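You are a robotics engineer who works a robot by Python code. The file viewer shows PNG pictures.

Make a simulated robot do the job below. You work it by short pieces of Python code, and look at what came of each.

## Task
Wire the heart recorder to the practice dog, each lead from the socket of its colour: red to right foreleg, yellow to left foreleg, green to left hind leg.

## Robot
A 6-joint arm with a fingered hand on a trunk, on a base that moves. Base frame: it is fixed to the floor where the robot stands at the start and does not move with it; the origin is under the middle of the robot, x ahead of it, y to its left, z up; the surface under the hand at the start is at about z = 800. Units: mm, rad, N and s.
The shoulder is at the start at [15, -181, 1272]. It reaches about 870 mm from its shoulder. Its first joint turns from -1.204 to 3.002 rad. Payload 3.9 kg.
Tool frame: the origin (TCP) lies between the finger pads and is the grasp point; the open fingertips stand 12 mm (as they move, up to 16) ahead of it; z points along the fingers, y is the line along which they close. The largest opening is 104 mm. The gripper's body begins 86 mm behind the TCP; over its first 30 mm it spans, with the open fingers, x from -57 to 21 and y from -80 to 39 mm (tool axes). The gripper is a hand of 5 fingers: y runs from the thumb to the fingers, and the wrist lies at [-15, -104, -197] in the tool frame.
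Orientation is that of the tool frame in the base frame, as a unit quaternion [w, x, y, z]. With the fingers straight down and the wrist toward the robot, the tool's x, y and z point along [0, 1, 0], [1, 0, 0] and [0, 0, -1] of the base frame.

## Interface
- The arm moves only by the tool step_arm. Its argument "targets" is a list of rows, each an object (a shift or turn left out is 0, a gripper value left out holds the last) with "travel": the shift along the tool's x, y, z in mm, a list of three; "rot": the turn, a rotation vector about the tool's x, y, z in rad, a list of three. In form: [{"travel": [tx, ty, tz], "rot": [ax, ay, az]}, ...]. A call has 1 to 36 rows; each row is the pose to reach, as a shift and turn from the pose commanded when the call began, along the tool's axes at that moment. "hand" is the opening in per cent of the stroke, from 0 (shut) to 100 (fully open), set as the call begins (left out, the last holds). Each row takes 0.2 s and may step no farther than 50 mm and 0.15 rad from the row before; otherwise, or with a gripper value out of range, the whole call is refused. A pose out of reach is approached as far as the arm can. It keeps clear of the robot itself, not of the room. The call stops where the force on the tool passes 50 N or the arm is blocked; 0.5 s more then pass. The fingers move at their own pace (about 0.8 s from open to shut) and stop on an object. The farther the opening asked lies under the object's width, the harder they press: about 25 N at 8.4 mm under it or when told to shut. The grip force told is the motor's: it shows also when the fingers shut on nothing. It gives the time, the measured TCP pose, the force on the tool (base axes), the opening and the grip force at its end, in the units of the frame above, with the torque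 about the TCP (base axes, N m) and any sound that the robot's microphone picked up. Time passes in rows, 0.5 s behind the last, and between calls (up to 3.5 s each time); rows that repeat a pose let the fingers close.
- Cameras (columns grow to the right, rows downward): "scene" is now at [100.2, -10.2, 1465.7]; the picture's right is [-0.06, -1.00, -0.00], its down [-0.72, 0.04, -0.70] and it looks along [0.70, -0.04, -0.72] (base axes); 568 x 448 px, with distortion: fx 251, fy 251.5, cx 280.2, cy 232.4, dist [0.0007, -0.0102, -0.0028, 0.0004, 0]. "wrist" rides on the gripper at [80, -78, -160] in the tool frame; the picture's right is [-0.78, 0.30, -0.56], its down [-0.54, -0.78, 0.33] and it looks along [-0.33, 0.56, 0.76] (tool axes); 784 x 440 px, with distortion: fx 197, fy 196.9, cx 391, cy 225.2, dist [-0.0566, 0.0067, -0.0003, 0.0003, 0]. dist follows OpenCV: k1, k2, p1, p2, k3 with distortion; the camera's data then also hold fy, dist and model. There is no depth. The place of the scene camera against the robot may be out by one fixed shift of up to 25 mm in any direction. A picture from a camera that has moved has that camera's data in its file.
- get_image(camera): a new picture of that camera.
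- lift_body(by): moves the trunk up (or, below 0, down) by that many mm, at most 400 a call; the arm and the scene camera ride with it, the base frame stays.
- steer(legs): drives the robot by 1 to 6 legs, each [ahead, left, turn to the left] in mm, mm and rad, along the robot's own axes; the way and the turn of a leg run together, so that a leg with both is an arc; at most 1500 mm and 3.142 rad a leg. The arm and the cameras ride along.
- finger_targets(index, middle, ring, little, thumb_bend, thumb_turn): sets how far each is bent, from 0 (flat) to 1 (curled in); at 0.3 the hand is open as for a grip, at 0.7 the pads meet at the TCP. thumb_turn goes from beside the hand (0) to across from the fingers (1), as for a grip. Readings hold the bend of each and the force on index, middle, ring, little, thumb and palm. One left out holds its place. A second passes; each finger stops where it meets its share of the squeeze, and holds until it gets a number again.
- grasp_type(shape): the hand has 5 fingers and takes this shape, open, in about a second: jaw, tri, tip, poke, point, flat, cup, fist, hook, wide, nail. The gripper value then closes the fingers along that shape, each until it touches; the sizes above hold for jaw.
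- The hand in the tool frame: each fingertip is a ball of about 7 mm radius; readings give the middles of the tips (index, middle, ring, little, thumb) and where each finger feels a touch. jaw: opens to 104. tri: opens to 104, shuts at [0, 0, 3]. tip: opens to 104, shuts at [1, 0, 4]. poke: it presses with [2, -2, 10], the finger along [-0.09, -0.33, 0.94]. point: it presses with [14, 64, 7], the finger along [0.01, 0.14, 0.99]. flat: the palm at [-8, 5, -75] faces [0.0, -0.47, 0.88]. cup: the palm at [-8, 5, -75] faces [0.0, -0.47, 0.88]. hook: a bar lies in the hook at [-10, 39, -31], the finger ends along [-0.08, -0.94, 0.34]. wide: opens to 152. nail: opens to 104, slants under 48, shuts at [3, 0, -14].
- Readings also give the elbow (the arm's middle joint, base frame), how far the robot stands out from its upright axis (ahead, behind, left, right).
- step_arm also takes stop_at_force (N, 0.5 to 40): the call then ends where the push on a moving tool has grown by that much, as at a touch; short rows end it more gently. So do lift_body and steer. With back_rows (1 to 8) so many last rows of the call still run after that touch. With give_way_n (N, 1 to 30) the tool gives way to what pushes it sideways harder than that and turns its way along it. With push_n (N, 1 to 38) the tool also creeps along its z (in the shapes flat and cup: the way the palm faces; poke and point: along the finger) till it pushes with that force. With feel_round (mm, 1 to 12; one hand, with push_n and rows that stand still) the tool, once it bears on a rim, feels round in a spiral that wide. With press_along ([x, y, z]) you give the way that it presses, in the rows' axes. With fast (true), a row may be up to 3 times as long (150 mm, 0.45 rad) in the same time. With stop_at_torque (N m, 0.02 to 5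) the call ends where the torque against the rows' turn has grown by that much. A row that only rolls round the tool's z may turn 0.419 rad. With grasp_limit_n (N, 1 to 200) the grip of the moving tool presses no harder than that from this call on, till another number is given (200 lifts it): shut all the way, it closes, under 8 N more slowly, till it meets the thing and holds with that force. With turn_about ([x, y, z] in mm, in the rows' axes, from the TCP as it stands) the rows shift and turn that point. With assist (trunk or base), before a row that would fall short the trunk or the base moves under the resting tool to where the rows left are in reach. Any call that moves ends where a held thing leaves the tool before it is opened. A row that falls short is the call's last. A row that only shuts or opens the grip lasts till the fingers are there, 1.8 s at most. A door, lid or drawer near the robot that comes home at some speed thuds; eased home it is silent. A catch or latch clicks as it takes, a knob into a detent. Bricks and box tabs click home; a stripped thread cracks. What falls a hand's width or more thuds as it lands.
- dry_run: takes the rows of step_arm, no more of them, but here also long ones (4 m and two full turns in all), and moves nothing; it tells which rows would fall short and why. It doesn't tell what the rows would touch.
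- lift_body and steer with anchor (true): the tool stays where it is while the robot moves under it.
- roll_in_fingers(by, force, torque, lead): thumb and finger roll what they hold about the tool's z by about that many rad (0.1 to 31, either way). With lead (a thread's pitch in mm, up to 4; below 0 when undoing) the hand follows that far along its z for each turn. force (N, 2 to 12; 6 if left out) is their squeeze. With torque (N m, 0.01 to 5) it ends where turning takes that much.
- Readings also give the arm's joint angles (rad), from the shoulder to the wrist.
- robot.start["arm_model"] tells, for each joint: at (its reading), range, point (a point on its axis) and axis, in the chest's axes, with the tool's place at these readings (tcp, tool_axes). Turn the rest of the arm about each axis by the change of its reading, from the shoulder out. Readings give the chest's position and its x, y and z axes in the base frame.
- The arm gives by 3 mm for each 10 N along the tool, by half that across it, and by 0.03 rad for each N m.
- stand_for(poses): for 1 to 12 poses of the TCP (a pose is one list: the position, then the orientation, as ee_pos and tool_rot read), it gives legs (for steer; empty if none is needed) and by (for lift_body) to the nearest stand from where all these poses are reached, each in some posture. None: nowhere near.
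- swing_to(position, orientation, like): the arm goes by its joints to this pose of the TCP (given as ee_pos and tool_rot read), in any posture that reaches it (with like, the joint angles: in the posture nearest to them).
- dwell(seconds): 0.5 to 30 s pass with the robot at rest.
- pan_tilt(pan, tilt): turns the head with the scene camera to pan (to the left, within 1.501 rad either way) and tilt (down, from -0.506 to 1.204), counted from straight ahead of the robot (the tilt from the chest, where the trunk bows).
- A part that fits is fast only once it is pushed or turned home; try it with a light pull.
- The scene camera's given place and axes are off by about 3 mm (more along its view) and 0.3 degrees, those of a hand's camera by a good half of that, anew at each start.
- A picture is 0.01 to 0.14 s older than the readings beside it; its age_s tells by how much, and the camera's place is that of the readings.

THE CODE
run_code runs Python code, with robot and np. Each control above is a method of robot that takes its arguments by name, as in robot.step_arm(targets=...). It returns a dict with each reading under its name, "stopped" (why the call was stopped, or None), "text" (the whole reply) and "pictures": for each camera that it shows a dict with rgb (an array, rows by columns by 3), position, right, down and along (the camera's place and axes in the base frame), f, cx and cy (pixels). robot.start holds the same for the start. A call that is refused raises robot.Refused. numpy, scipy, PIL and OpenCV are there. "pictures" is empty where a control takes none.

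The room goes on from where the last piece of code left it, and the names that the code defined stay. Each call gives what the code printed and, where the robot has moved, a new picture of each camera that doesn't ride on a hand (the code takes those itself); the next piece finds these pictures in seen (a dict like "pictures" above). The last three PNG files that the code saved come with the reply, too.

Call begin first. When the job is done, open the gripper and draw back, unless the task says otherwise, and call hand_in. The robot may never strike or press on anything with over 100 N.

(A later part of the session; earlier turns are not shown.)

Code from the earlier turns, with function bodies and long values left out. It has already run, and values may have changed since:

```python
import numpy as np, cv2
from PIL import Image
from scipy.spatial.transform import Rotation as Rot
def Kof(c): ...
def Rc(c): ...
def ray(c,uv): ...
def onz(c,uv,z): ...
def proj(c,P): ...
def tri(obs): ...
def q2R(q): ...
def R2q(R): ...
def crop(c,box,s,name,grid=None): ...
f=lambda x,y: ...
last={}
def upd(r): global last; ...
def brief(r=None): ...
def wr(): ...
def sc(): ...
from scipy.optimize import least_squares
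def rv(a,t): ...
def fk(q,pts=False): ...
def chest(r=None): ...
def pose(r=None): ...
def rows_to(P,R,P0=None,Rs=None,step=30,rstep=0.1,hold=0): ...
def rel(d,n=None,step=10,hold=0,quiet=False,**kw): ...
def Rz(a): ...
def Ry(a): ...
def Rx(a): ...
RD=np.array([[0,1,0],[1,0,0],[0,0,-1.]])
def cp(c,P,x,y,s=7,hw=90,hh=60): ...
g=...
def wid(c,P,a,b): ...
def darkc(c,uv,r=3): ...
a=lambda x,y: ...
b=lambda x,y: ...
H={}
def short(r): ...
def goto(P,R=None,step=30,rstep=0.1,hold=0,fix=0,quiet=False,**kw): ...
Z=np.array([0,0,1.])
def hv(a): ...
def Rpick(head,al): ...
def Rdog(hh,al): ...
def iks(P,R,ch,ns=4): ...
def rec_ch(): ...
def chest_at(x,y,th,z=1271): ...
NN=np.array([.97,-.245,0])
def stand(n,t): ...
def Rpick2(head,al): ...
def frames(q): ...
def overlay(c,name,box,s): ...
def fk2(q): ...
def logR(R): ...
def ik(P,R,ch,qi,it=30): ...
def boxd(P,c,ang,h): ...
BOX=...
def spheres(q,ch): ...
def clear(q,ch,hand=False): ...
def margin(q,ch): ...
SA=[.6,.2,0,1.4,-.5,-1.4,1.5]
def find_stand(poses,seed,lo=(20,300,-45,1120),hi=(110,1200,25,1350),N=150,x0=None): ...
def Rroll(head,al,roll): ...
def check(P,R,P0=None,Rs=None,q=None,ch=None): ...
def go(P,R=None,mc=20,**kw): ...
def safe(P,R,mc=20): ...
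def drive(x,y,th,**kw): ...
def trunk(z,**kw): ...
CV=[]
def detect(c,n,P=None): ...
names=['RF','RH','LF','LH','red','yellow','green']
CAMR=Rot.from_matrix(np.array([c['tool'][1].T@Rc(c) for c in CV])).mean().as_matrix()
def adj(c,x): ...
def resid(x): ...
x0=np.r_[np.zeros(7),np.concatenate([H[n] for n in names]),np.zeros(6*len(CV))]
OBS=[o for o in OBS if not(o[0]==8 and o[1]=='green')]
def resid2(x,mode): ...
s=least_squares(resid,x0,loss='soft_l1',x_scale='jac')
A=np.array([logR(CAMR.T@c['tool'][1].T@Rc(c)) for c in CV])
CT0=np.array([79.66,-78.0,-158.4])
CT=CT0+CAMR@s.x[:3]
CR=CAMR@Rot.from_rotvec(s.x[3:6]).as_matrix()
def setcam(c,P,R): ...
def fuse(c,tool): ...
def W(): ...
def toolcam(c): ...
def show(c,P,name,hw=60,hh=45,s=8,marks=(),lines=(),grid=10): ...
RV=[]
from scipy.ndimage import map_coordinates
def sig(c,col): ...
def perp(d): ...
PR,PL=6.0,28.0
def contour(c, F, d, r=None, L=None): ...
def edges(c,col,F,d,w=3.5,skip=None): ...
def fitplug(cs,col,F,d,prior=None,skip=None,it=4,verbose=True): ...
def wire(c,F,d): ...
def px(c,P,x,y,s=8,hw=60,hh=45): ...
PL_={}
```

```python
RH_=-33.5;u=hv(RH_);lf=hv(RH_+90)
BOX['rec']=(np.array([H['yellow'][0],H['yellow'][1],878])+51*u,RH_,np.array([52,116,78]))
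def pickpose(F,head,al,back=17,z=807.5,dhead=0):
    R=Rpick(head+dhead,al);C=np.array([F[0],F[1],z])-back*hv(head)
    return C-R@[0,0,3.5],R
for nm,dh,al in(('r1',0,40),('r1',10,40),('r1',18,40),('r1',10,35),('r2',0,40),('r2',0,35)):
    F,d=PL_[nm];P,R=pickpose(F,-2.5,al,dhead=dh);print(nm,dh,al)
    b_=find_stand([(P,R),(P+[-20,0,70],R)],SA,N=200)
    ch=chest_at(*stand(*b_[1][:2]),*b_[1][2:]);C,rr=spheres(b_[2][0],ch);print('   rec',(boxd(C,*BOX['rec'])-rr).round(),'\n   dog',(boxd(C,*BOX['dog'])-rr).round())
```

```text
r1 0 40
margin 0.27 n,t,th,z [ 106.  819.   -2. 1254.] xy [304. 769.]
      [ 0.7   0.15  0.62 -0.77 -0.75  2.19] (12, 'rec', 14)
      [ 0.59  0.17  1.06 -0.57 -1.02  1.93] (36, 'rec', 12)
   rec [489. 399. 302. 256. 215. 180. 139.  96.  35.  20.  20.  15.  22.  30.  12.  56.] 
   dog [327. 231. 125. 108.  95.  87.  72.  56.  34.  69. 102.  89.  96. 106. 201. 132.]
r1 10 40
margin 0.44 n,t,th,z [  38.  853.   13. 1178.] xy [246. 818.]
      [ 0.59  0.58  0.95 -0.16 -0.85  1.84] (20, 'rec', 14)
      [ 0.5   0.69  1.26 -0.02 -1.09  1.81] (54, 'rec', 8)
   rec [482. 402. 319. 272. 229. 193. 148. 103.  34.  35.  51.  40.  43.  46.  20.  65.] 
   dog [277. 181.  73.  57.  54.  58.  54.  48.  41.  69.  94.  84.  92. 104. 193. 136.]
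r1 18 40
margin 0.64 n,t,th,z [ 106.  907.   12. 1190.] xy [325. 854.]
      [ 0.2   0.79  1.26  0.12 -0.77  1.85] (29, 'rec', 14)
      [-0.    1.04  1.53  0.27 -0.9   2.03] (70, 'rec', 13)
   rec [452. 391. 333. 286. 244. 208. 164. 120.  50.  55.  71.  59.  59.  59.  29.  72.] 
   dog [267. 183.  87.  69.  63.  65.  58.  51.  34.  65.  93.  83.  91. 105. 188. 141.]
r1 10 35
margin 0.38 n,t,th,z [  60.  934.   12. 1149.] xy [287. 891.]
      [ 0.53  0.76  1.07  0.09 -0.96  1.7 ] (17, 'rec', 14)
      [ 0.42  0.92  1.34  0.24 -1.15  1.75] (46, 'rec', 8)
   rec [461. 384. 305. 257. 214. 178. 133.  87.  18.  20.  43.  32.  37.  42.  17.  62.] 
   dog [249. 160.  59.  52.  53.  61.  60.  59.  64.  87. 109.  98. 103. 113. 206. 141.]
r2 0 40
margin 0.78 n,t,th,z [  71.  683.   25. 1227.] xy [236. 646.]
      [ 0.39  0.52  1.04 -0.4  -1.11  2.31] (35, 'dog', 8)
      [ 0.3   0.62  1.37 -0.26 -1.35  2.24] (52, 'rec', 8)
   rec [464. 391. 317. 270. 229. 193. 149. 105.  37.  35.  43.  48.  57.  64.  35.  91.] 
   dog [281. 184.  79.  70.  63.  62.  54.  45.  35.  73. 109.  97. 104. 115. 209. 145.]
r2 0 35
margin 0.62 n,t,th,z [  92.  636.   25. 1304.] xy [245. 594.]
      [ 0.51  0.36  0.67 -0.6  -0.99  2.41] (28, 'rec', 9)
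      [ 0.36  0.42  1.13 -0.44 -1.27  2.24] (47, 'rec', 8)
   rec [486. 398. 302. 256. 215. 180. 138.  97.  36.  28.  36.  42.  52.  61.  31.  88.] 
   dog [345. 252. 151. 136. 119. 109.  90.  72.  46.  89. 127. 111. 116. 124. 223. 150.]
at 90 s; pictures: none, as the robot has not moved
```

```python
F,d=PL_['r1'];Pp,Rp=pickpose(F,-2.1,40,dhead=18)
b_=find_stand([(Pp,Rp),(Pp+[-20,0,70],Rp),(Pp+[-90,-30,0],Rp),(Pp+[-120,-20,150],Rp)],SA,N=250,lo=(40,700,-20,1170),hi=(90,1000,20,1300))
go([760,330,980],Ry(-15)@Rz(-35)@RD)
drive(*stand(*b_[1][:2]),b_[1][2])
trunk(b_[1][3],anchor=True)
print(safe(Pp+[-70,-20,130],Rp))
```

```text
margin 0.67 n,t,th,z [  53.  750.   -1. 1180.] xy [235. 715.]
      [ 0.81  0.14  0.82 -0.43 -0.77  1.65] (30, 'rec', 14)
      [ 0.76  0.16  1.15 -0.32 -1.04  1.51] (58, 'rec', 8)
      [ 0.49  0.26  1.34 -0.24 -0.96  1.57] (34, 'dog', 8)
      [ 0.57  0.33  1.74 -0.12 -1.44  1.45] (69, 'table', 2)
t 91.7 stop: None pos [758.0, 330.0, 979.2] x [0.552 0.822 0.143] z [ 0.251 -0.001 -0.968] F [0.2, 0.5, 0.4] T [0.01, -0.01, -0.04] open 42.0 gf 0.0 ff [0.1, 0.1, 0.1, 0.0, 0.0, 0.0] q [0.061, 0.86, 0.0, 1.922, 0.309, -1.194, 0.972]
    ["joints allow a turn about the tool's z of: [1.396, -2.269]"]
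t 93.9 stop: None pos [716.7, 227.9, 980.0] x [0.576 0.805 0.142] z [ 0.251 -0.009 -0.968] F [-0.2, 0.0, -0.5] T [-0.01, -0.01, 0.04] open 42.0 gf 0.0 ff [0.0, 0.0, 0.0, 0.0, 0.1, 0.0] q [0.065, 0.859, 0.0, 1.92, 0.309, -1.194, 0.969]
base [235.9, 718.5, -0.023] n 53 [533.0, 293.0, 289.0, 542.0]
chest [224.0, 712.5, 1197.3] [716.9, 227.9, 980.5] None True
(True, "every row is in reach\nfingertips at the last pose, as now bent (base frame): [[900.0, 279.0, 937.0], [853.0, 299.0, 970.0], [835.0, 297.0, 966.0], [823.0, 295.0, 964.0], [884.0, 334.0, 937.0]] | (89, 'table', 2)")
at 96 s; pictures: scene
```

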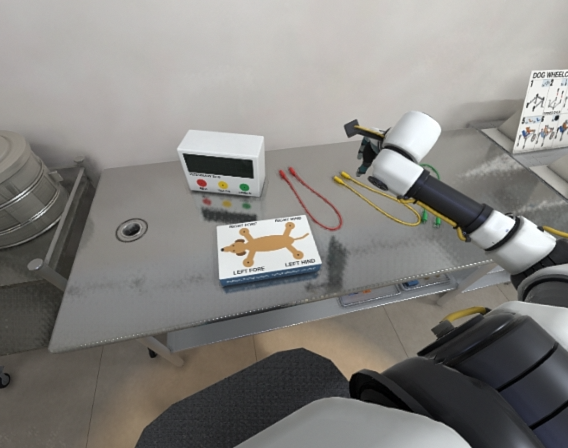

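```python
go(Pp+[-70,-40,130],Rp,hand=28)
go([955,225,850],Rp,hold=2)
c=W();crop(c,(200,100,560,380),4,'w.png',20)
go([955,225,820],Rp,quiet=True)
r=rel([0,0,-16],step=1.5,stop_at_force=2.5)
print(r['text'])
P,R=pose();print([(P+R@t).round(1) for t in r['fingertips']])
rel([0,0,30])
```

```text
t 98.2 stop: None pos [890.2, 285.8, 939.3] x [0.74  0.213 0.639] z [ 0.614  0.176 -0.77 ] F [-0.5, 0.0, -0.8] T [-0.03, -0.03, 0.0] open 26.0 gf 0.1 ff [0.1, 0.0, 0.0, 0.1, 0.1, 0.1] q [0.665, 0.295, 0.0, 1.433, -0.162, -1.225, 1.433]
    ["joints allow a turn about the tool's z of: [1.571, -2.618]"]
t 99.9 stop: None pos [954.1, 223.7, 850.0] x [0.734 0.213 0.645] z [ 0.62   0.179 -0.764] F [-0.3, -0.4, -0.2] T [0.01, 0.03, 0.0] open 26.0 gf 0.1 ff [0.0, 0.0, 0.0, 0.1, 0.1, 0.0] q [0.922, 0.305, 0.0, 0.651, -0.208, -0.679, 1.47]
    ['mean force: [-0.06, -0.76, -0.22]', "joints allow a turn about the tool's z of: [0.349, -0.524]"]
t 103.7 stop: stopped in row 9: the force on the tool changed by as much as was asked; the commanded pose now lies on the row's line, as far along as the tool got pos [956.5, 225.4, 811.6] x [0.737 0.204 0.645] z [ 0.621  0.174 -0.765] F [0.3, -0.1, 1.2] T [0.04, -0.01, 0.02] open 30.0 gf 0.1 ff [0.0, 0.0, 0.1, 0.0, 0.6, 0.0] q [0.991, 0.288, 0.0, 0.379, -0.335, -0.487, 1.592]
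    ['touch: [-, -, -, -, [-6.6, -24.0, 10.9]]', "joints allow a turn about the tool's z of: [0.0, -0.349]", "stopped in row 9: the force on the tool changed by as much as was asked; the commanded pose now lies on the row's line, as far along as the tool got"]
t: 103.7
ee_pos: [956.5, 225.4, 811.6]
tool_rot: [-0.047, 0.931, 0.127, 0.34]
force: [0.3, -0.1, 1.2]
wrist_torque: [0.04, -0.01, 0.02]
opening: 30.0
grasp_force: 0.1
shape: tip
bend: [0.59, 0.93, 0.95, 0.96, 0.58, 1.0]
finger forces: [0.0, 0.0, 0.1, 0.0, 0.6, 0.0]
fingertips: [[-0.2, 21.9, 3.6], [-10.0, -4.0, -47.4], [-24.6, -6.9, -54.9], [-35.4, -9.5, -61.9], [-0.5, -21.4, 2.8]]
touch: [-, -, -, -, [-6.6, -24.0, 10.9]]
joint angles: [0.991, 0.288, 0.0, 0.379, -0.335, -0.487, 1.592]
elbow: [527.7, 433.0, 1030.3]
joints allow a turn about the tool's z of: [0.0, -0.349]
trunk travel left (down, up): [-301.0, 156.0]
robot x, y, heading: [235.9, 718.5, -0.023]
stands out: [751.0, 293.0, 289.0, 536.0]
chest position: [226.0, 715.2, 1196.4]
chest axes: [[0.9975, -0.0229, -0.0674], [0.0232, 0.9997, 0.003], [0.0673, -0.0045, 0.9977]]
head pan, tilt: [-0.449, 0.85]
stopped in row 9: the force on the tool changed by as much as was asked; the commanded pose now lies on the row's line, as far along as the tool got
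[array([964.5, 204.9, 808.7]), array([918.6, 219. , 841.4]), array([902.4, 217.5, 837.7]), array([889.4, 216.6, 836.1]), array([952.1, 246.4, 809.2])]
t 104.7 stop: None pos [955.8, 226.0, 842.8] x [0.737 0.204 0.645] z [ 0.621  0.174 -0.765] F [-0.8, -0.8, -0.6] T [0.01, 0.0, -0.04] open 29.4 gf 0.1 ff [0.0, 0.0, 0.1, 0.0, 0.1, 0.1] q [0.927, 0.298, 0.0, 0.62, -0.237, -0.66, 1.501]
    ["joints allow a turn about the tool's z of: [0.349, -0.524]"]
at 105 s; pictures: scene, w.png
```

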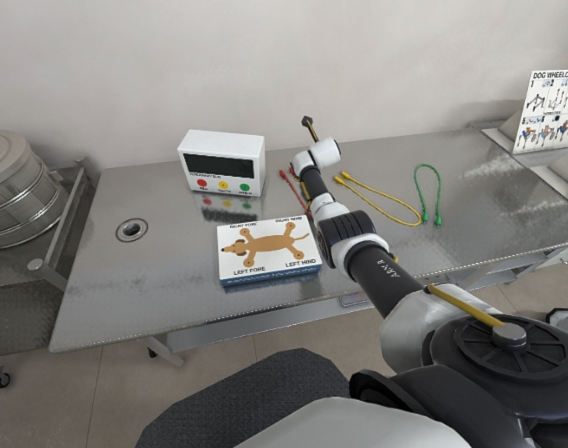

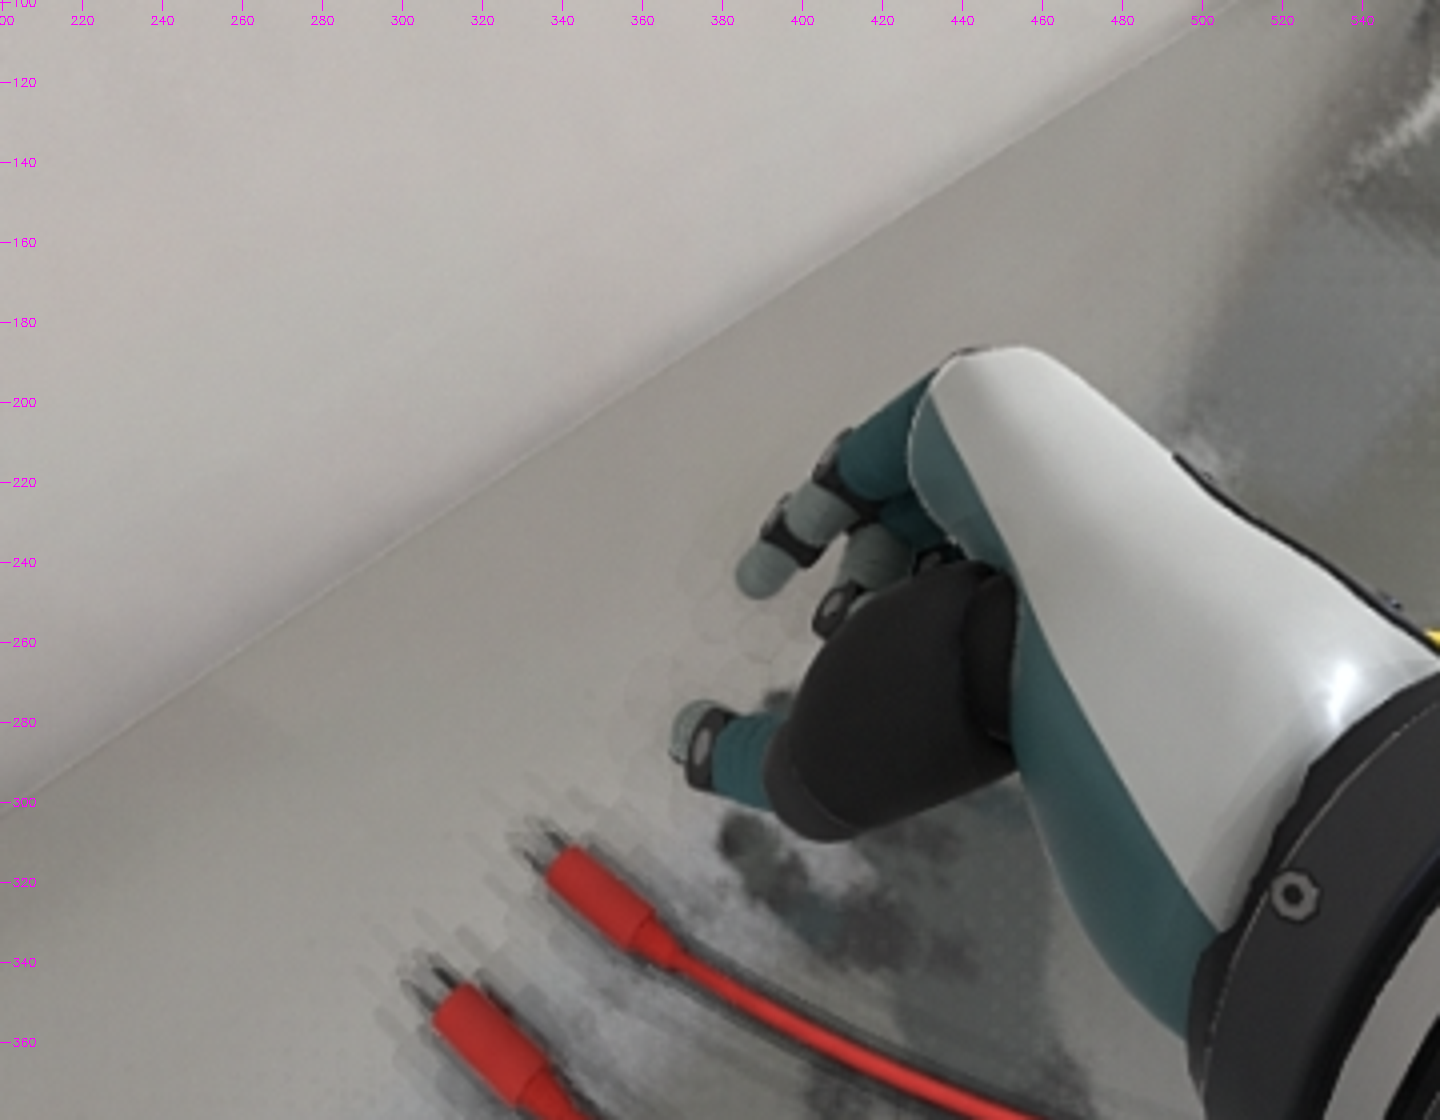

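```python
ZP=806.
def flat(F,d): return [(F[2]-ZP)/0.5,d[2]/0.02]
for n in('r1','r2'): fitplug([c],'red',*PL_[n],prior=flat)
Pp,Rp=pickpose(PL_['r1'][0],-2.1,40,dhead=16,z=809.5)
go(Pp+[-8,-5,35],Rp,hold=3,mc=15)
c=W()
for n in('r1','r2'): PL_[n]=fitplug([c],'red',*PL_[n],prior=flat)
show(c,pose()[0],'w.png',hw=90,hh=70,s=6,lines=wire(c,*PL_['r1'])+wire(c,*PL_['r2']),marks=[pose()[0]+pose()[1]@t for t in c['tips'][[0,4]]])
```

```text
fit F [976.237 326.318 805.983] d [ 0.999 -0.033 -0.002] head -1.9 elev -0.1 n [25] rms 0.09 bias -0.15
fit F [975.061 286.655 805.979] d [ 0.999 -0.034 -0.003] head -2.0 elev -0.2 n [25] rms 0.09 bias -0.27
t 107.0 stop: None pos [952.3, 322.2, 847.0] x [0.744 0.184 0.642] z [ 0.623  0.157 -0.767] F [-0.5, -0.9, 0.5] T [0.01, -0.01, -0.02] open 29.4 gf 0.0 ff [0.0, 0.1, 0.0, 0.1, 0.0, 0.0] q [0.784, 0.145, 0.0, 0.92, -0.421, -0.869, 1.639]
    ['mean force: [-0.09, 0.02, -0.13]', "joints allow a turn about the tool's z of: [0.873, -0.873]"]
fit F [976.887 327.473 805.985] d [ 1.    -0.013 -0.002] head -0.7 elev -0.1 n [19] rms 0.39 bias -0.24
fit F [977.677 289.333 805.995] d [0.999 0.053 0.   ] head 3.1 elev 0.0 n [8] rms 0.08 bias -0.09
at 107 s; pictures: scene, w.png
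```

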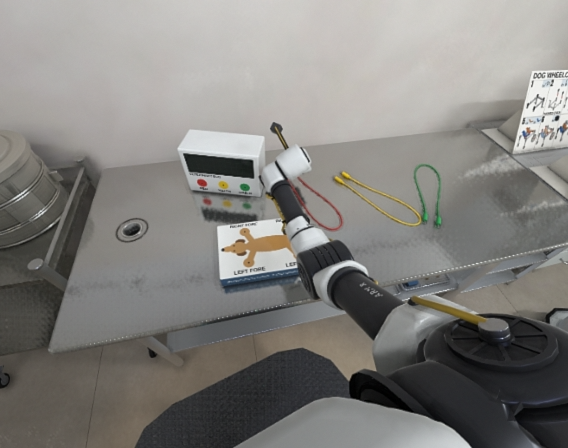

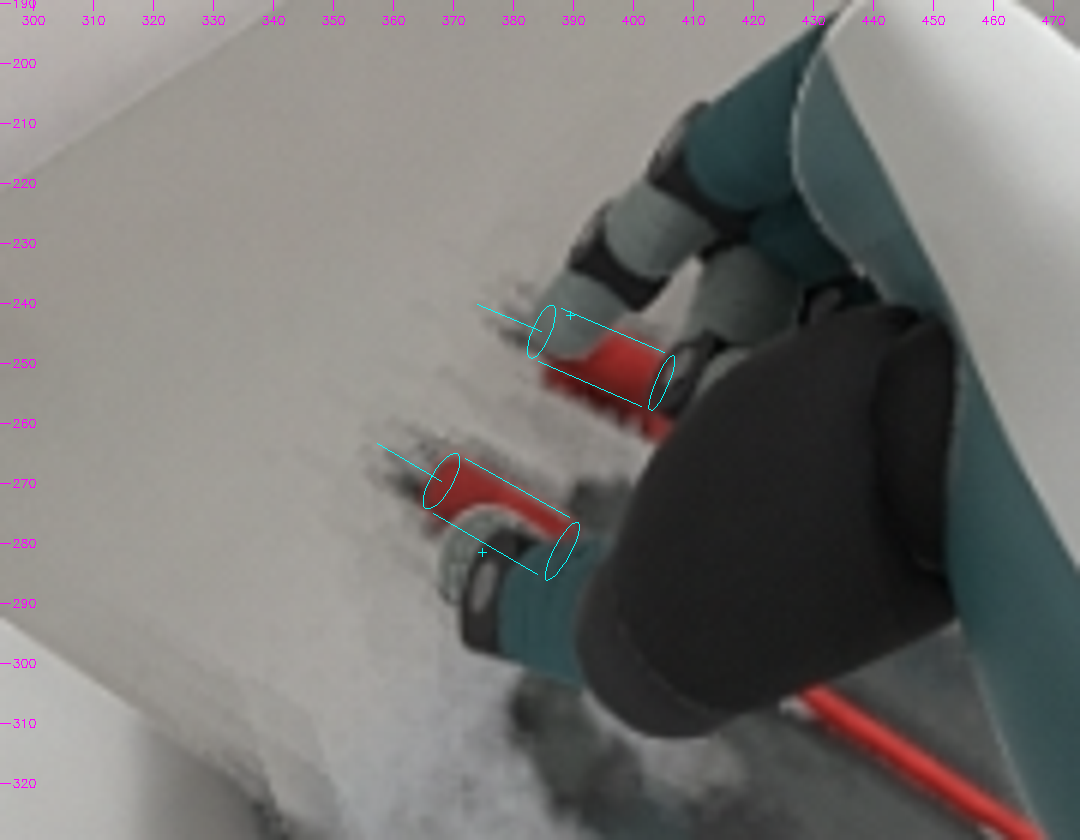

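```python
PL_['r1']=(np.array([976.5,326.7,806]),hv(-2));PL_['r2']=(np.array([975.2,286.7,806]),hv(-2.3))
Pp,Rp=pickpose(PL_['r1'][0],-2,40,dhead=16,z=809.5)
go(Pp+[0,0,6],Rp,hold=2,mc=15,fix=1,step=10,stop_at_force=5)
r=rel([0,0,-10],step=1,stop_at_force=1.5)
c0=W()
r=upd(robot.step_arm(targets=[{}]*8,hand=0,grasp_limit_n=10));brief();print(r['fingertips'])
c=W()
show(c0,pose()[0],'v0.png',hw=60,hh=50,s=8)
show(c,pose()[0],'w.png',hw=60,hh=50,s=8,marks=[pose()[0]+pose()[1]@t for t in c['tips'][[0,4]]])
```

```text
t 109.4 stop: None pos [957.7, 326.5, 817.4] x [0.74  0.186 0.647] z [ 0.627  0.157 -0.763] F [0.0, -0.4, 0.0] T [0.01, 0.01, -0.03] open 29.4 gf 0.0 ff [0.0, 0.0, 0.0, 0.1, 0.0, 0.1] q [0.805, 0.133, 0.0, 0.775, -0.492, -0.756, 1.724]
    ['mean force: [-0.41, -0.33, 0.25]', "joints allow a turn about the tool's z of: [0.698, -0.698]"]
t 111.6 stop: stopped in row 9: the force on the tool changed by as much as was asked; the commanded pose now lies on the row's line, as far along as the tool got pos [957.3, 325.6, 812.8] x [0.74  0.186 0.647] z [ 0.627  0.157 -0.763] F [-0.8, 0.3, 1.5] T [0.06, 0.04, -0.02] open 28.1 gf 0.0 ff [0.0, 0.0, 0.0, 0.0, 2.3, 0.0] q [0.812, 0.133, 0.0, 0.742, -0.503, -0.733, 1.742]
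    ['touch: [-, -, -, -, [-4.6, -25.2, 12.2]]', "joints allow a turn about the tool's z of: [0.524, -0.698]", "stopped in row 9: the force on the tool changed by as much as was asked; the commanded pose now lies on the row's line, as far along as the tool got"]
t 113.8 stop: None pos [958.3, 325.4, 812.0] x [0.74  0.186 0.647] z [ 0.627  0.157 -0.763] F [0.0, -0.4, 0.8] T [0.01, 0.01, 0.0] open 10.3 gf 4.6 ff [3.7, 0.0, 0.0, 0.0, 4.2, 0.1] q [0.81, 0.133, 0.0, 0.744, -0.506, -0.733, 1.742]
    ['mean force: [-0.29, 0.19, 1.31]', 'touch: [[0.3, 6.2, 5.0], -, -, -, [-2.2, -7.0, 3.7]]', "joints allow a turn about the tool's z of: [0.524, -0.698]"]
[[1.3, 10.9, 3.5], [-8.3, -2.8, -55.6], [-24.6, -6.3, -62.1], [-35.9, -6.1, -67.5], [-0.3, -11.8, 1.6]]
at 114 s; pictures: scene, v0.png, w.png
```

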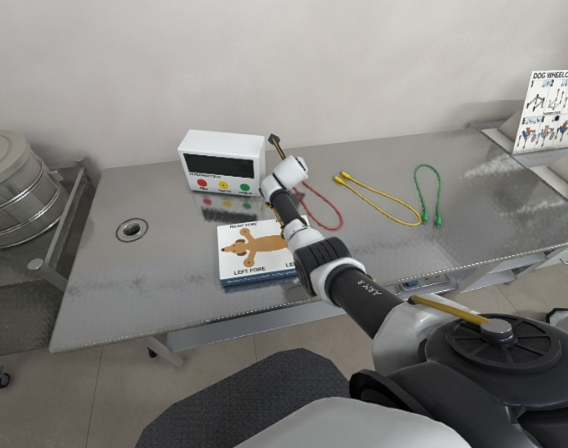

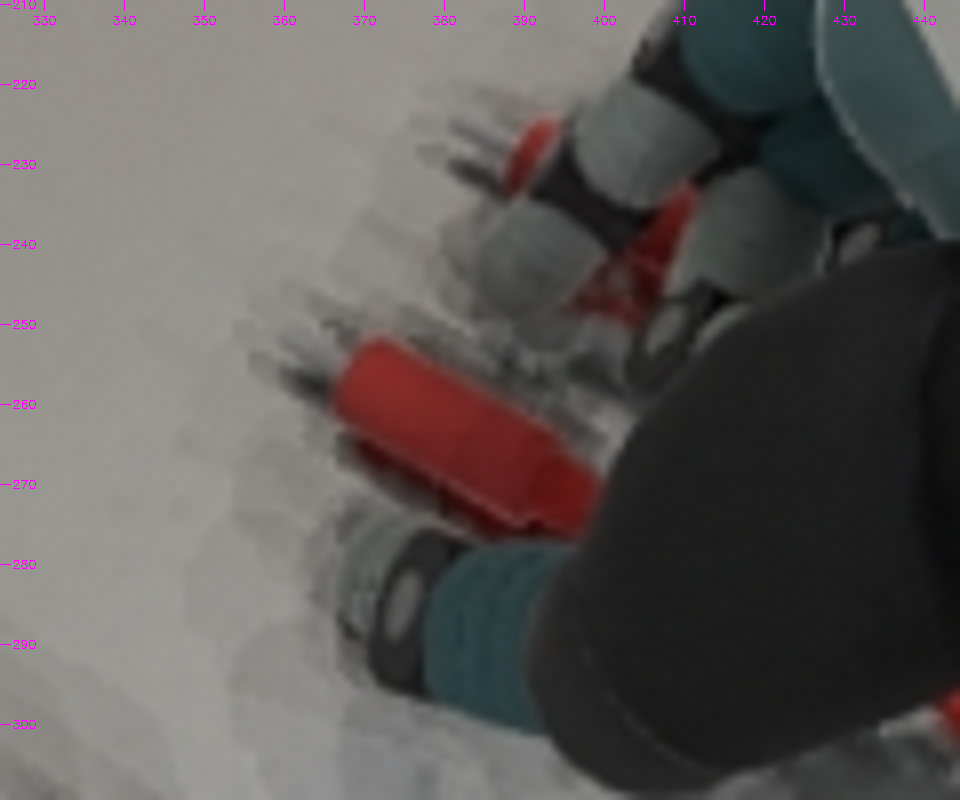

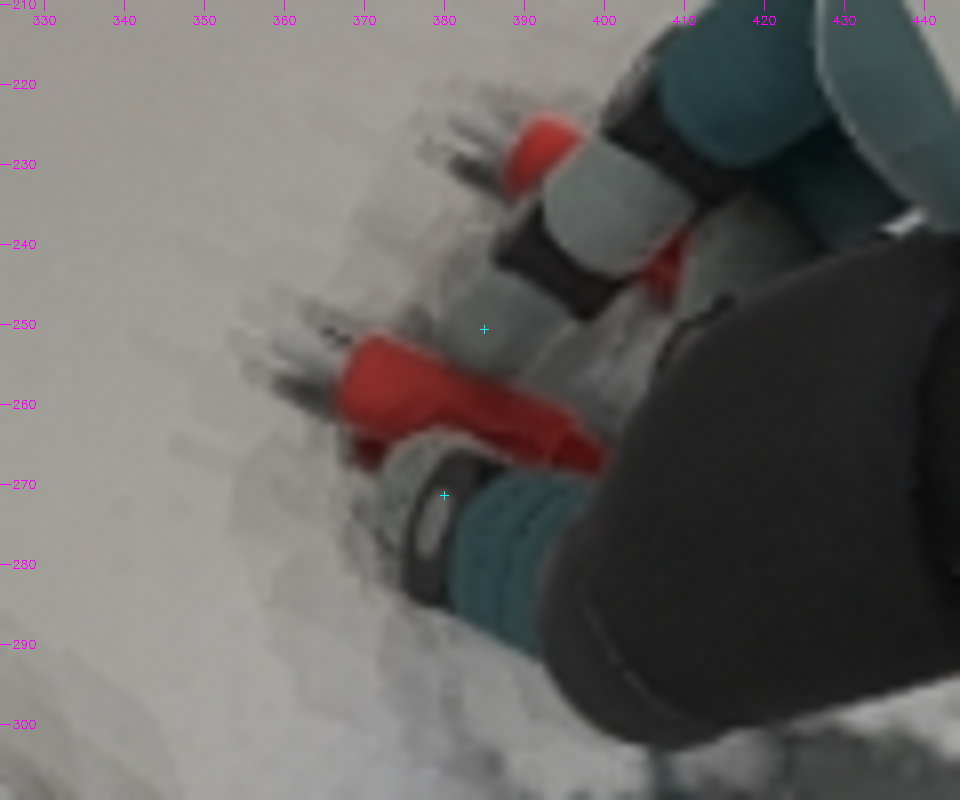

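```python
def tch(): print('   tips',last['fingertips'][0],last['fingertips'][4],'touch',last.get('touch'))
r=upd(robot.step_arm(targets=[{}]*6,hand=0,grasp_limit_n=20));brief();tch()
rel([-4,-3,30],step=5,hold=2);tch()
c=W()
def thumbskip(k,P,p): return False
def inhand(c,col,F,d,dy=0.05,ry=1.0,verbose=True,it=4):
    tc=toolcam(c);t=c['tips'];mid=(t[0]+t[4])/2
    def pr(F,d):
        Q=F+d*((mid-F)@d);n=np.cross(d,[0,1,0])
        return [(Q[1]-mid[1])/ry,(Q-mid)@n/2.5,d[1]/dy]
    def skip(k,P,p):
        return np.linalg.norm(p-proj(tc,t[4])[0])<12.5 or np.linalg.norm(p-proj(tc,t[4]+[-2,-6,-10])[0])<14
    F,d=fitplug([tc],col,F,d,prior=pr,skip=skip,verbose=False,it=it)
    Q=F+d*((mid-F)@d)
    if verbose: print('inhand F',F,'d',d,'alpha %.1f yaw %.1f'%(np.degrees(np.arctan2(d[2],d[0])),np.degrees(np.arcsin(d[1]))),'back %.1f'%((F-mid)@d),'off',Q-mid,'n',len(edges(tc,col,F,d,skip=skip)))
    return F,d
def dal(a): return np.array([np.cos(np.radians(a)),0,np.sin(np.radians(a))])
Fh,dh=inhand(c,'red',np.array([0,0,4])+17*dal(40),dal(40),dy=0.2)
tc=toolcam(c);show(tc,[0,0,0],'w.png',hw=60,hh=50,s=8,lines=wire(tc,Fh,dh))
```

```text
t 115.1 stop: None pos [958.2, 325.4, 812.2] x [0.74  0.186 0.647] z [ 0.627  0.157 -0.763] F [-1.2, 0.3, 0.9] T [0.01, -0.02, -0.01] open 8.6 gf 9.3 ff [6.8, 0.0, 0.0, 0.0, 7.2, 0.0] q [0.81, 0.133, 0.0, 0.745, -0.506, -0.733, 1.742]
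    ['mean force: [-0.15, 0.11, 0.39]', 'touch: [[-0.5, 6.1, 5.3], -, -, -, [-1.1, -5.9, 3.6]]', "joints allow a turn about the tool's z of: [0.524, -0.698]"]
   tips [0.9, 9.8, 3.9] [-0.1, -11.4, 1.4] touch [[-0.5, 6.1, 5.3], None, None, None, [-1.1, -5.9, 3.6]]
t 117.0 stop: None pos [952.6, 323.2, 840.7] x [0.74  0.186 0.647] z [ 0.627  0.157 -0.763] F [1.0, 0.2, -0.1] T [0.03, 0.01, -0.03] open 8.6 gf 9.5 ff [6.7, 0.0, 0.0, 0.1, 6.8, 0.0] q [0.791, 0.14, 0.0, 0.885, -0.44, -0.841, 1.66]
    ['mean force: [0.1, -0.39, -0.13]', 'touch: [[0.8, 5.8, 4.8], -, -, -, [-1.5, -6.8, 3.5]]', "joints allow a turn about the tool's z of: [0.698, -0.873]"]
   tips [0.9, 9.8, 3.9] [-0.7, -11.0, 2.9] touch [[0.8, 5.8, 4.8], None, None, None, [-1.5, -6.8, 3.5]]
inhand F [ 9.823  1.28  16.559] d [0.701 0.152 0.697] alpha 44.8 yaw 8.8 back 16.3 off [-1.681 -0.596  1.821] n 15
at 117 s; pictures: scene, w.png
```

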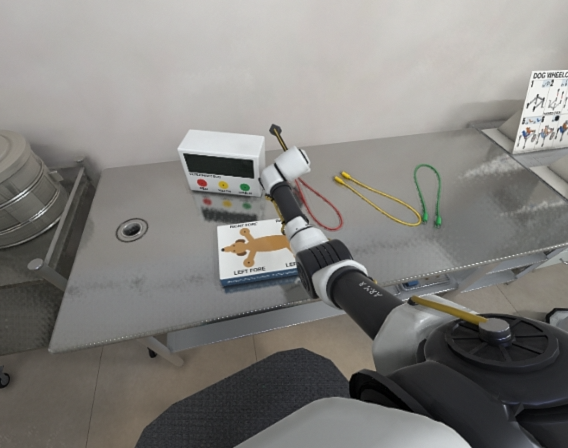

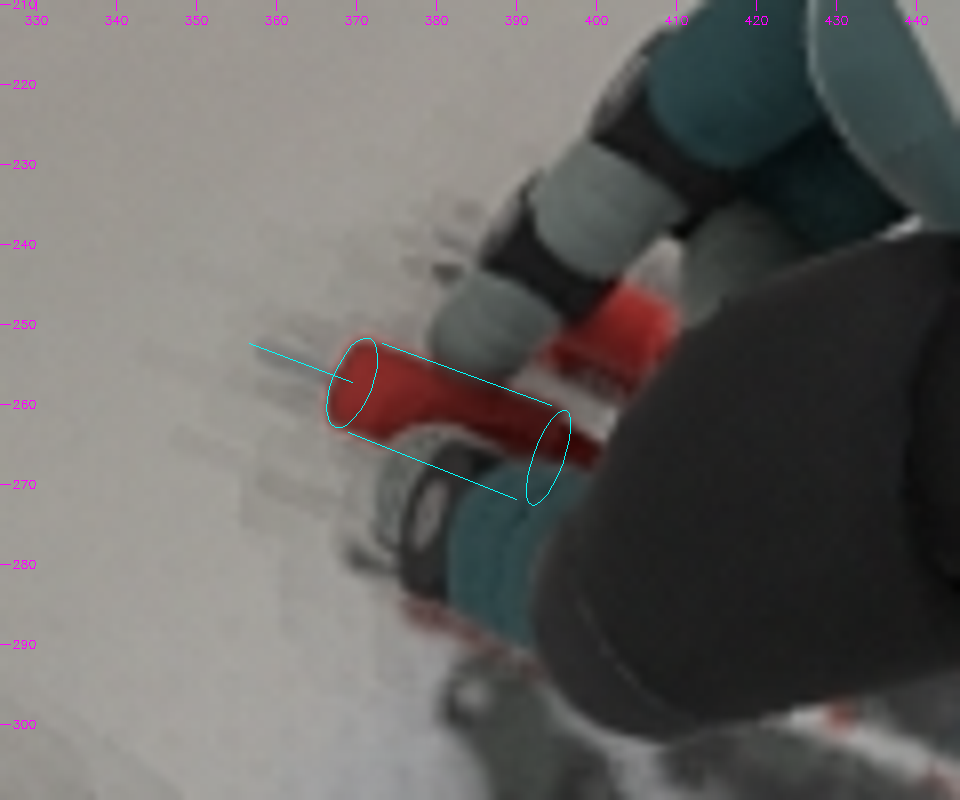

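```python
def rec_poses(col,al=40,roll=0):
    R=Rpick(RH_,al);h=H[col];g=np.array([h[0],h[1],812.])
    return [(h-19*u,Rroll(RH_,al,roll)),(h-60*u,Rroll(RH_,al,roll)),(g-75*u,R),(g-130*u+80*Z,R)]
bR=find_stand(rec_poses('red'),SA,N=250,lo=(40,950,-25,1170),hi=(85,1150,20,1300))
go([880,310,880],Rpick(8,40),mc=15,step=15)
go([775,320,905],Rpick(0,40),step=15);tch()
c=W();Fh,dh=inhand(c,'red',Fh,dh,dy=0.2)
tc=toolcam(c);show(tc,[0,0,0],'w.png',hw=60,hh=50,s=8,lines=wire(tc,Fh,dh))
```

```text
margin 1.04 n,t,th,z [  72. 1150.   10. 1252.] xy [ 352. 1098.]
      [ 0.63  0.35  0.78 -0.63 -1.32  2.53] (60, 'rec', 13)
      [ 0.47  0.33  1.05 -0.61 -1.45  2.5 ] (78, 'table', 13)
      [ 0.42  0.31  1.02 -0.63 -1.41  2.56] (47, 'table', 13)
      [ 0.28  0.32  1.5  -0.61 -1.71  2.39] (111, 'table', 2)
t 118.8 stop: None pos [880.9, 309.6, 881.4] x [0.763 0.101 0.639] z [ 0.633  0.09  -0.769] F [-0.3, 0.3, 0.1] T [-0.02, 0.02, 0.01] open 8.9 gf 8.5 ff [6.8, 0.0, 0.1, 0.0, 6.6, 0.0] q [0.592, 0.18, 0.0, 1.361, -0.396, -1.164, 1.641]
    ['touch: [[1.1, 5.8, 4.3], -, -, -, [-1.1, -6.5, 3.2]]', "joints allow a turn about the tool's z of: [1.92, -3.316]"]
t 121.2 stop: None pos [776.2, 319.0, 904.5] x [0.765 0.    0.645] z [ 0.645  0.    -0.765] F [0.8, -0.4, -0.4] T [0.02, 0.02, 0.0] open 8.6 gf 9.4 ff [6.4, 0.0, 0.1, 0.0, 6.4, 0.1] q [0.342, 0.175, 0.0, 1.815, -0.478, -1.438, 1.7]
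    ['touch: [[0.2, 5.0, 4.7], -, -, -, [0.0, -5.8, 3.9]]', "joints allow a turn about the tool's z of: [0.873, -4.014]"]
   tips [0.9, 9.8, 3.9] [1.2, -11.0, 1.6] touch [[0.2, 5.0, 4.7], None, None, None, [0.0, -5.8, 3.9]]
inhand F [ 9.176  1.698 18.487] d [0.628 0.176 0.758] alpha 50.4 yaw 10.2 back 17.4 off [-2.823 -0.78   2.52 ] n 11
at 122 s; pictures: scene, w.png
```

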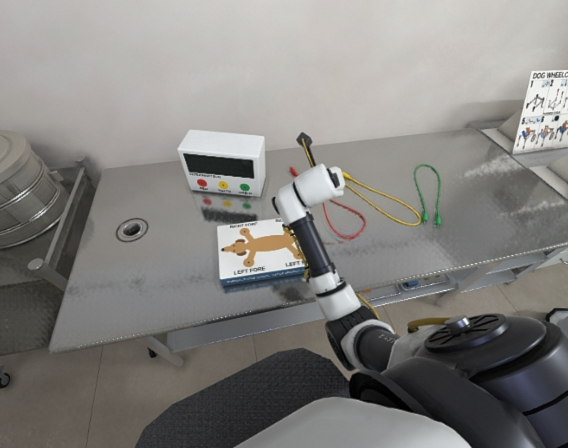

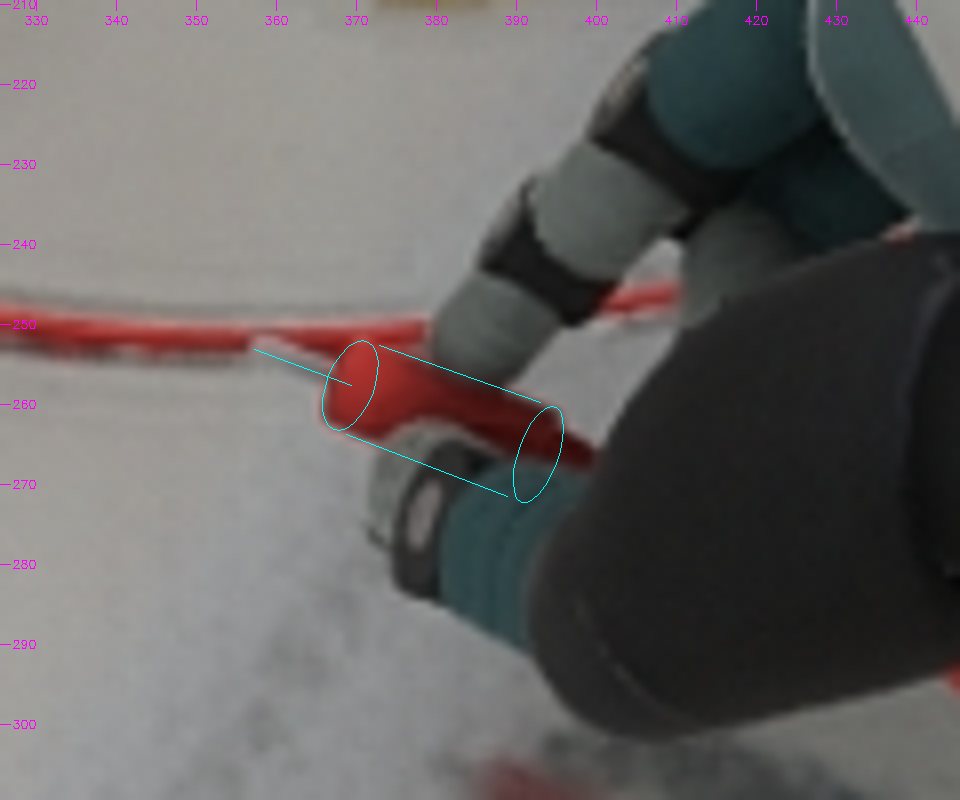

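```python
def drive(x,y,th,turn_first=False,**kw):
    X,Y,T=last['robot x, y, heading'];dt=np.radians(th)-T
    d=Rz(-(th if turn_first else np.degrees(T)))@np.array([x-X,y-Y,0])
    legs=[]
    if np.linalg.norm(d)>3: legs.append([float(d[0]),float(d[1]),0.])
    if abs(dt)>0.015: legs.insert(0 if turn_first else len(legs),[0.,0.,float(dt)])
    r=upd(robot.steer(legs=legs,**kw));brief();print('base',r['robot x, y, heading'],'n',round(np.dot(r['robot x, y, heading'][:2],NN[:2])),r['stands out'])
    if r['stopped'] or short(r): raise RuntimeError('drive stopped')
drive(*stand(65,930),-1.3)
upd(robot.pan_tilt(pan=1.2,tilt=0.95));cl=sc();crop(cl,(0,0,568,448),2,'a.png',50)
upd(robot.pan_tilt(pan=-0.5,tilt=0.8))
c=W();crop(c,(0,0,784,440),2,'w.png',50)
```

```text
t 124.3 stop: None pos [829.8, 487.3, 904.5] x [0.765 0.002 0.645] z [ 0.645  0.001 -0.765] F [-0.8, -0.2, -0.1] T [0.0, -0.01, 0.0] open 8.6 gf 8.8 ff [6.2, 0.0, 0.1, 0.1, 6.4, 0.0] q [0.342, 0.176, 0.0, 1.815, -0.476, -1.438, 1.7]
    ['touch: [[1.1, 5.4, 5.1], -, -, -, [-1.4, -6.3, 3.9]]']
base [289.0, 884.2, -0.018] n 64 [563.0, 310.0, 294.0, 429.0]
at 129 s; pictures: scene, a.png, w.png
```

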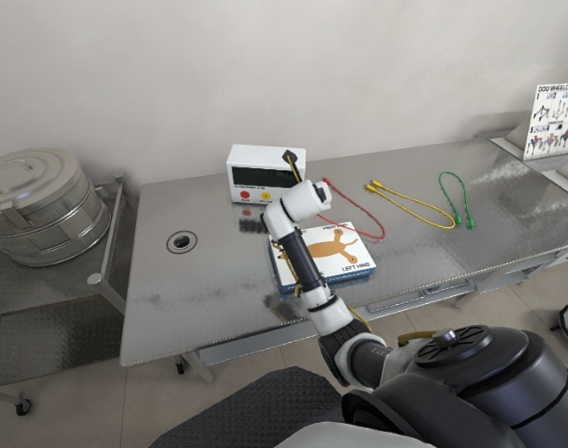

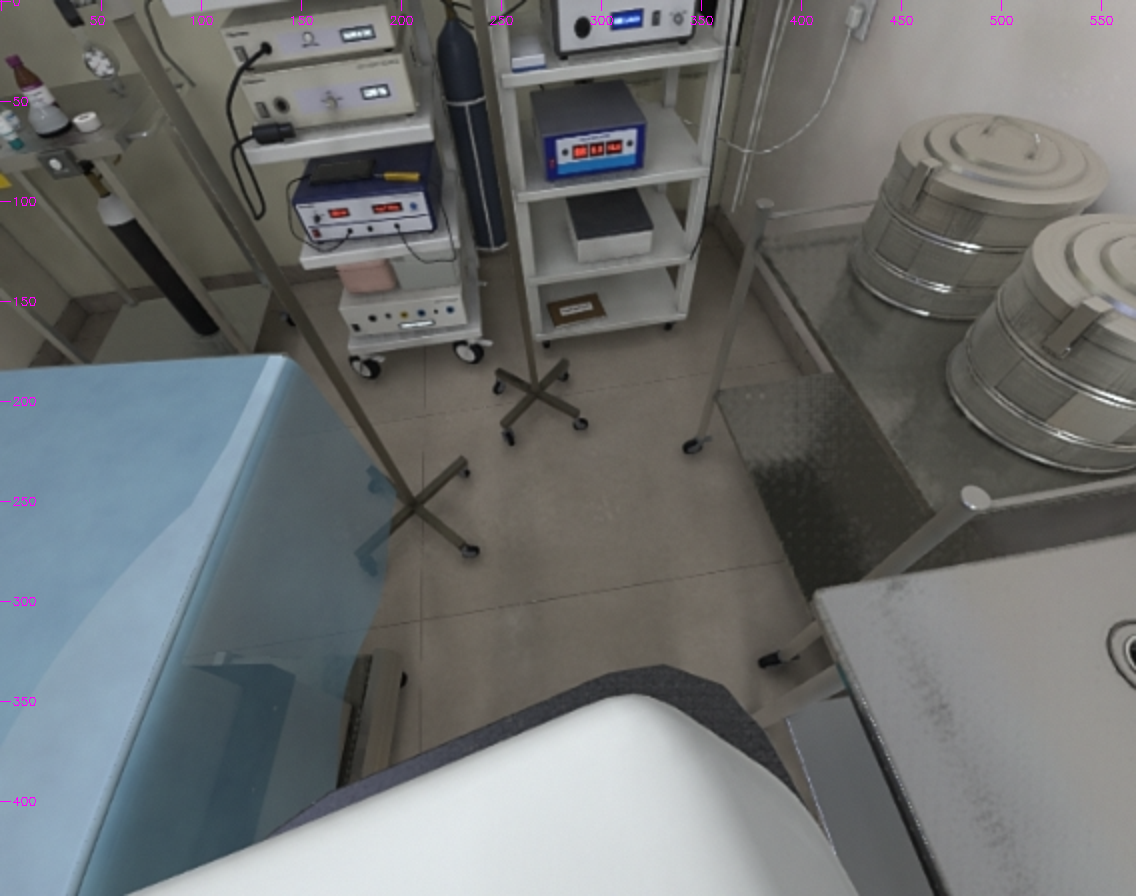

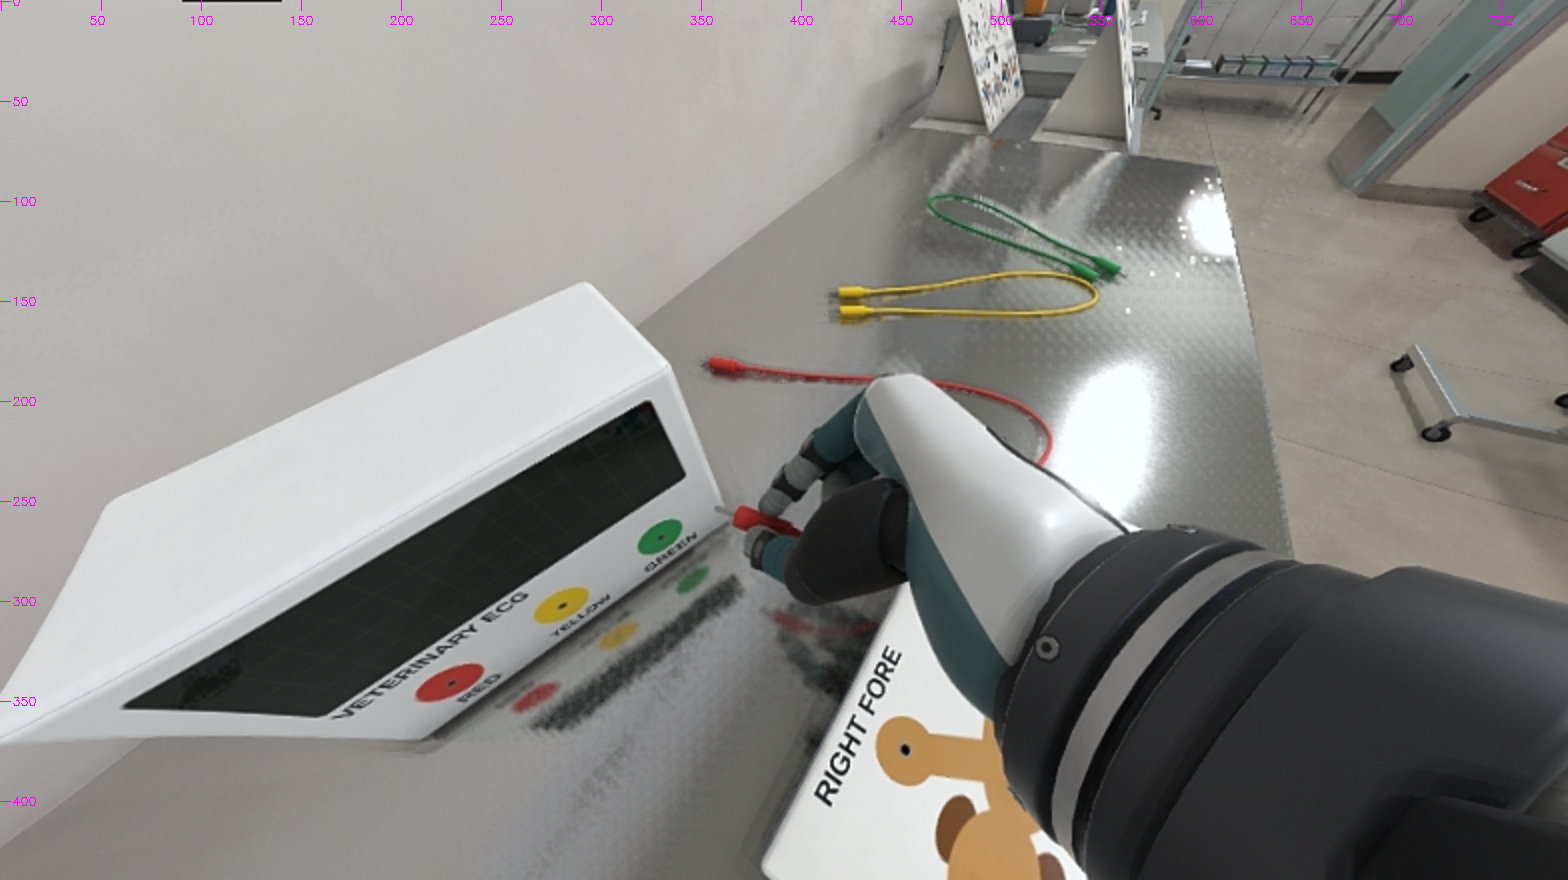

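```python
go([840,520,905],Rpick(-15,40),quiet=True)
drive(*stand(75,1040),-1)
drive(*stand(78,1140),8,anchor=True)
trunk(1245,anchor=True)
g=np.array([H['red'][0],H['red'][1],812.])
go(g-85*u+65*Z,Rpick(RH_+4,40),hold=2);tch()
c=W();crop(c,(0,0,784,440),2,'w.png',50)
for n in('red','yellow','green'): print(n,detect(c,n)-proj(c,H[n])[0])
```

```text
t 131.6 stop: None pos [878.1, 623.9, 904.6] x [ 0.742 -0.201  0.639] z [ 0.618 -0.161 -0.769] F [0.1, -0.9, 0.0] T [0.0, 0.01, 0.0] open 8.7 gf 8.9 ff [5.8, 0.0, 0.1, 0.0, 6.1, 0.0] q [0.459, -0.028, 0.0, 1.639, -0.812, -1.525, 1.874]
    ['touch: [[-0.1, 5.4, 5.2], -, -, -, [-0.8, -5.9, 4.0]]']
base [329.2, 987.3, -0.019] n 77 [576.0, 300.0, 284.0, 385.0]
t 133.5 stop: stopped in leg 1: the held thing left the tool; the commanded pose is now the measured one pos [878.1, 623.7, 904.8] x [ 0.742 -0.201  0.639] z [ 0.618 -0.161 -0.769] F [0.2, -1.0, -0.1] T [0.01, 0.01, 0.03] open 0.1 gf 13.0 ff [0.0, 0.0, 0.0, 0.0, 0.1, 0.0] q [0.461, -0.028, 0.0, 1.639, -0.813, -1.525, 1.874]
    ['heard: thud', 'stopped in leg 1: the held thing left the tool; the commanded pose is now the measured one']
base [329.2, 987.1, -0.019] n 77 [573.0, 300.0, 284.0, 381.0]
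Traceback (most recent call last):
  File "code30", line 4, in <module>
    drive(*stand(78,1140),8,anchor=True)
    ~~~~~^^^^^^^^^^^^^^^^^^^^^^^^^^^^^^^
  File "code29", line 9, in drive
    if r['stopped'] or short(r): raise RuntimeError('drive stopped')
                                 ^^^^^^^^^^^^^^^^^^^^^^^^^^^^^^^^^^^
RuntimeError: drive stopped
at 133 s; pictures: scene
```

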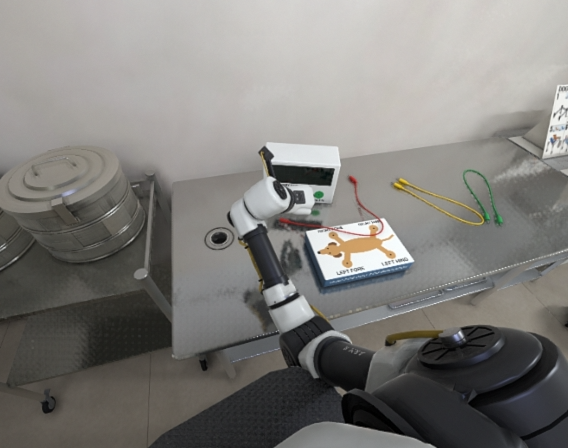

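```python
tc=toolcam(c);show(tc,[0,0,0],'v0.png',hw=60,hh=50,s=8,lines=wire(tc,Fh,dh))
print(last['fingertips'])
c=W();crop(c,(0,0,784,440),2,'w.png',50)
crop(seen['scene'],(230,130,430,300),6,'a.png',20)
```

```text
[[2.1, 3.5, 3.7], [-8.3, -2.5, -57.2], [-25.3, -7.0, -62.8], [-36.0, -7.2, -69.4], [-0.1, -5.5, 3.2]]
at 133 s; pictures: v0.png, w.png, a.png
```

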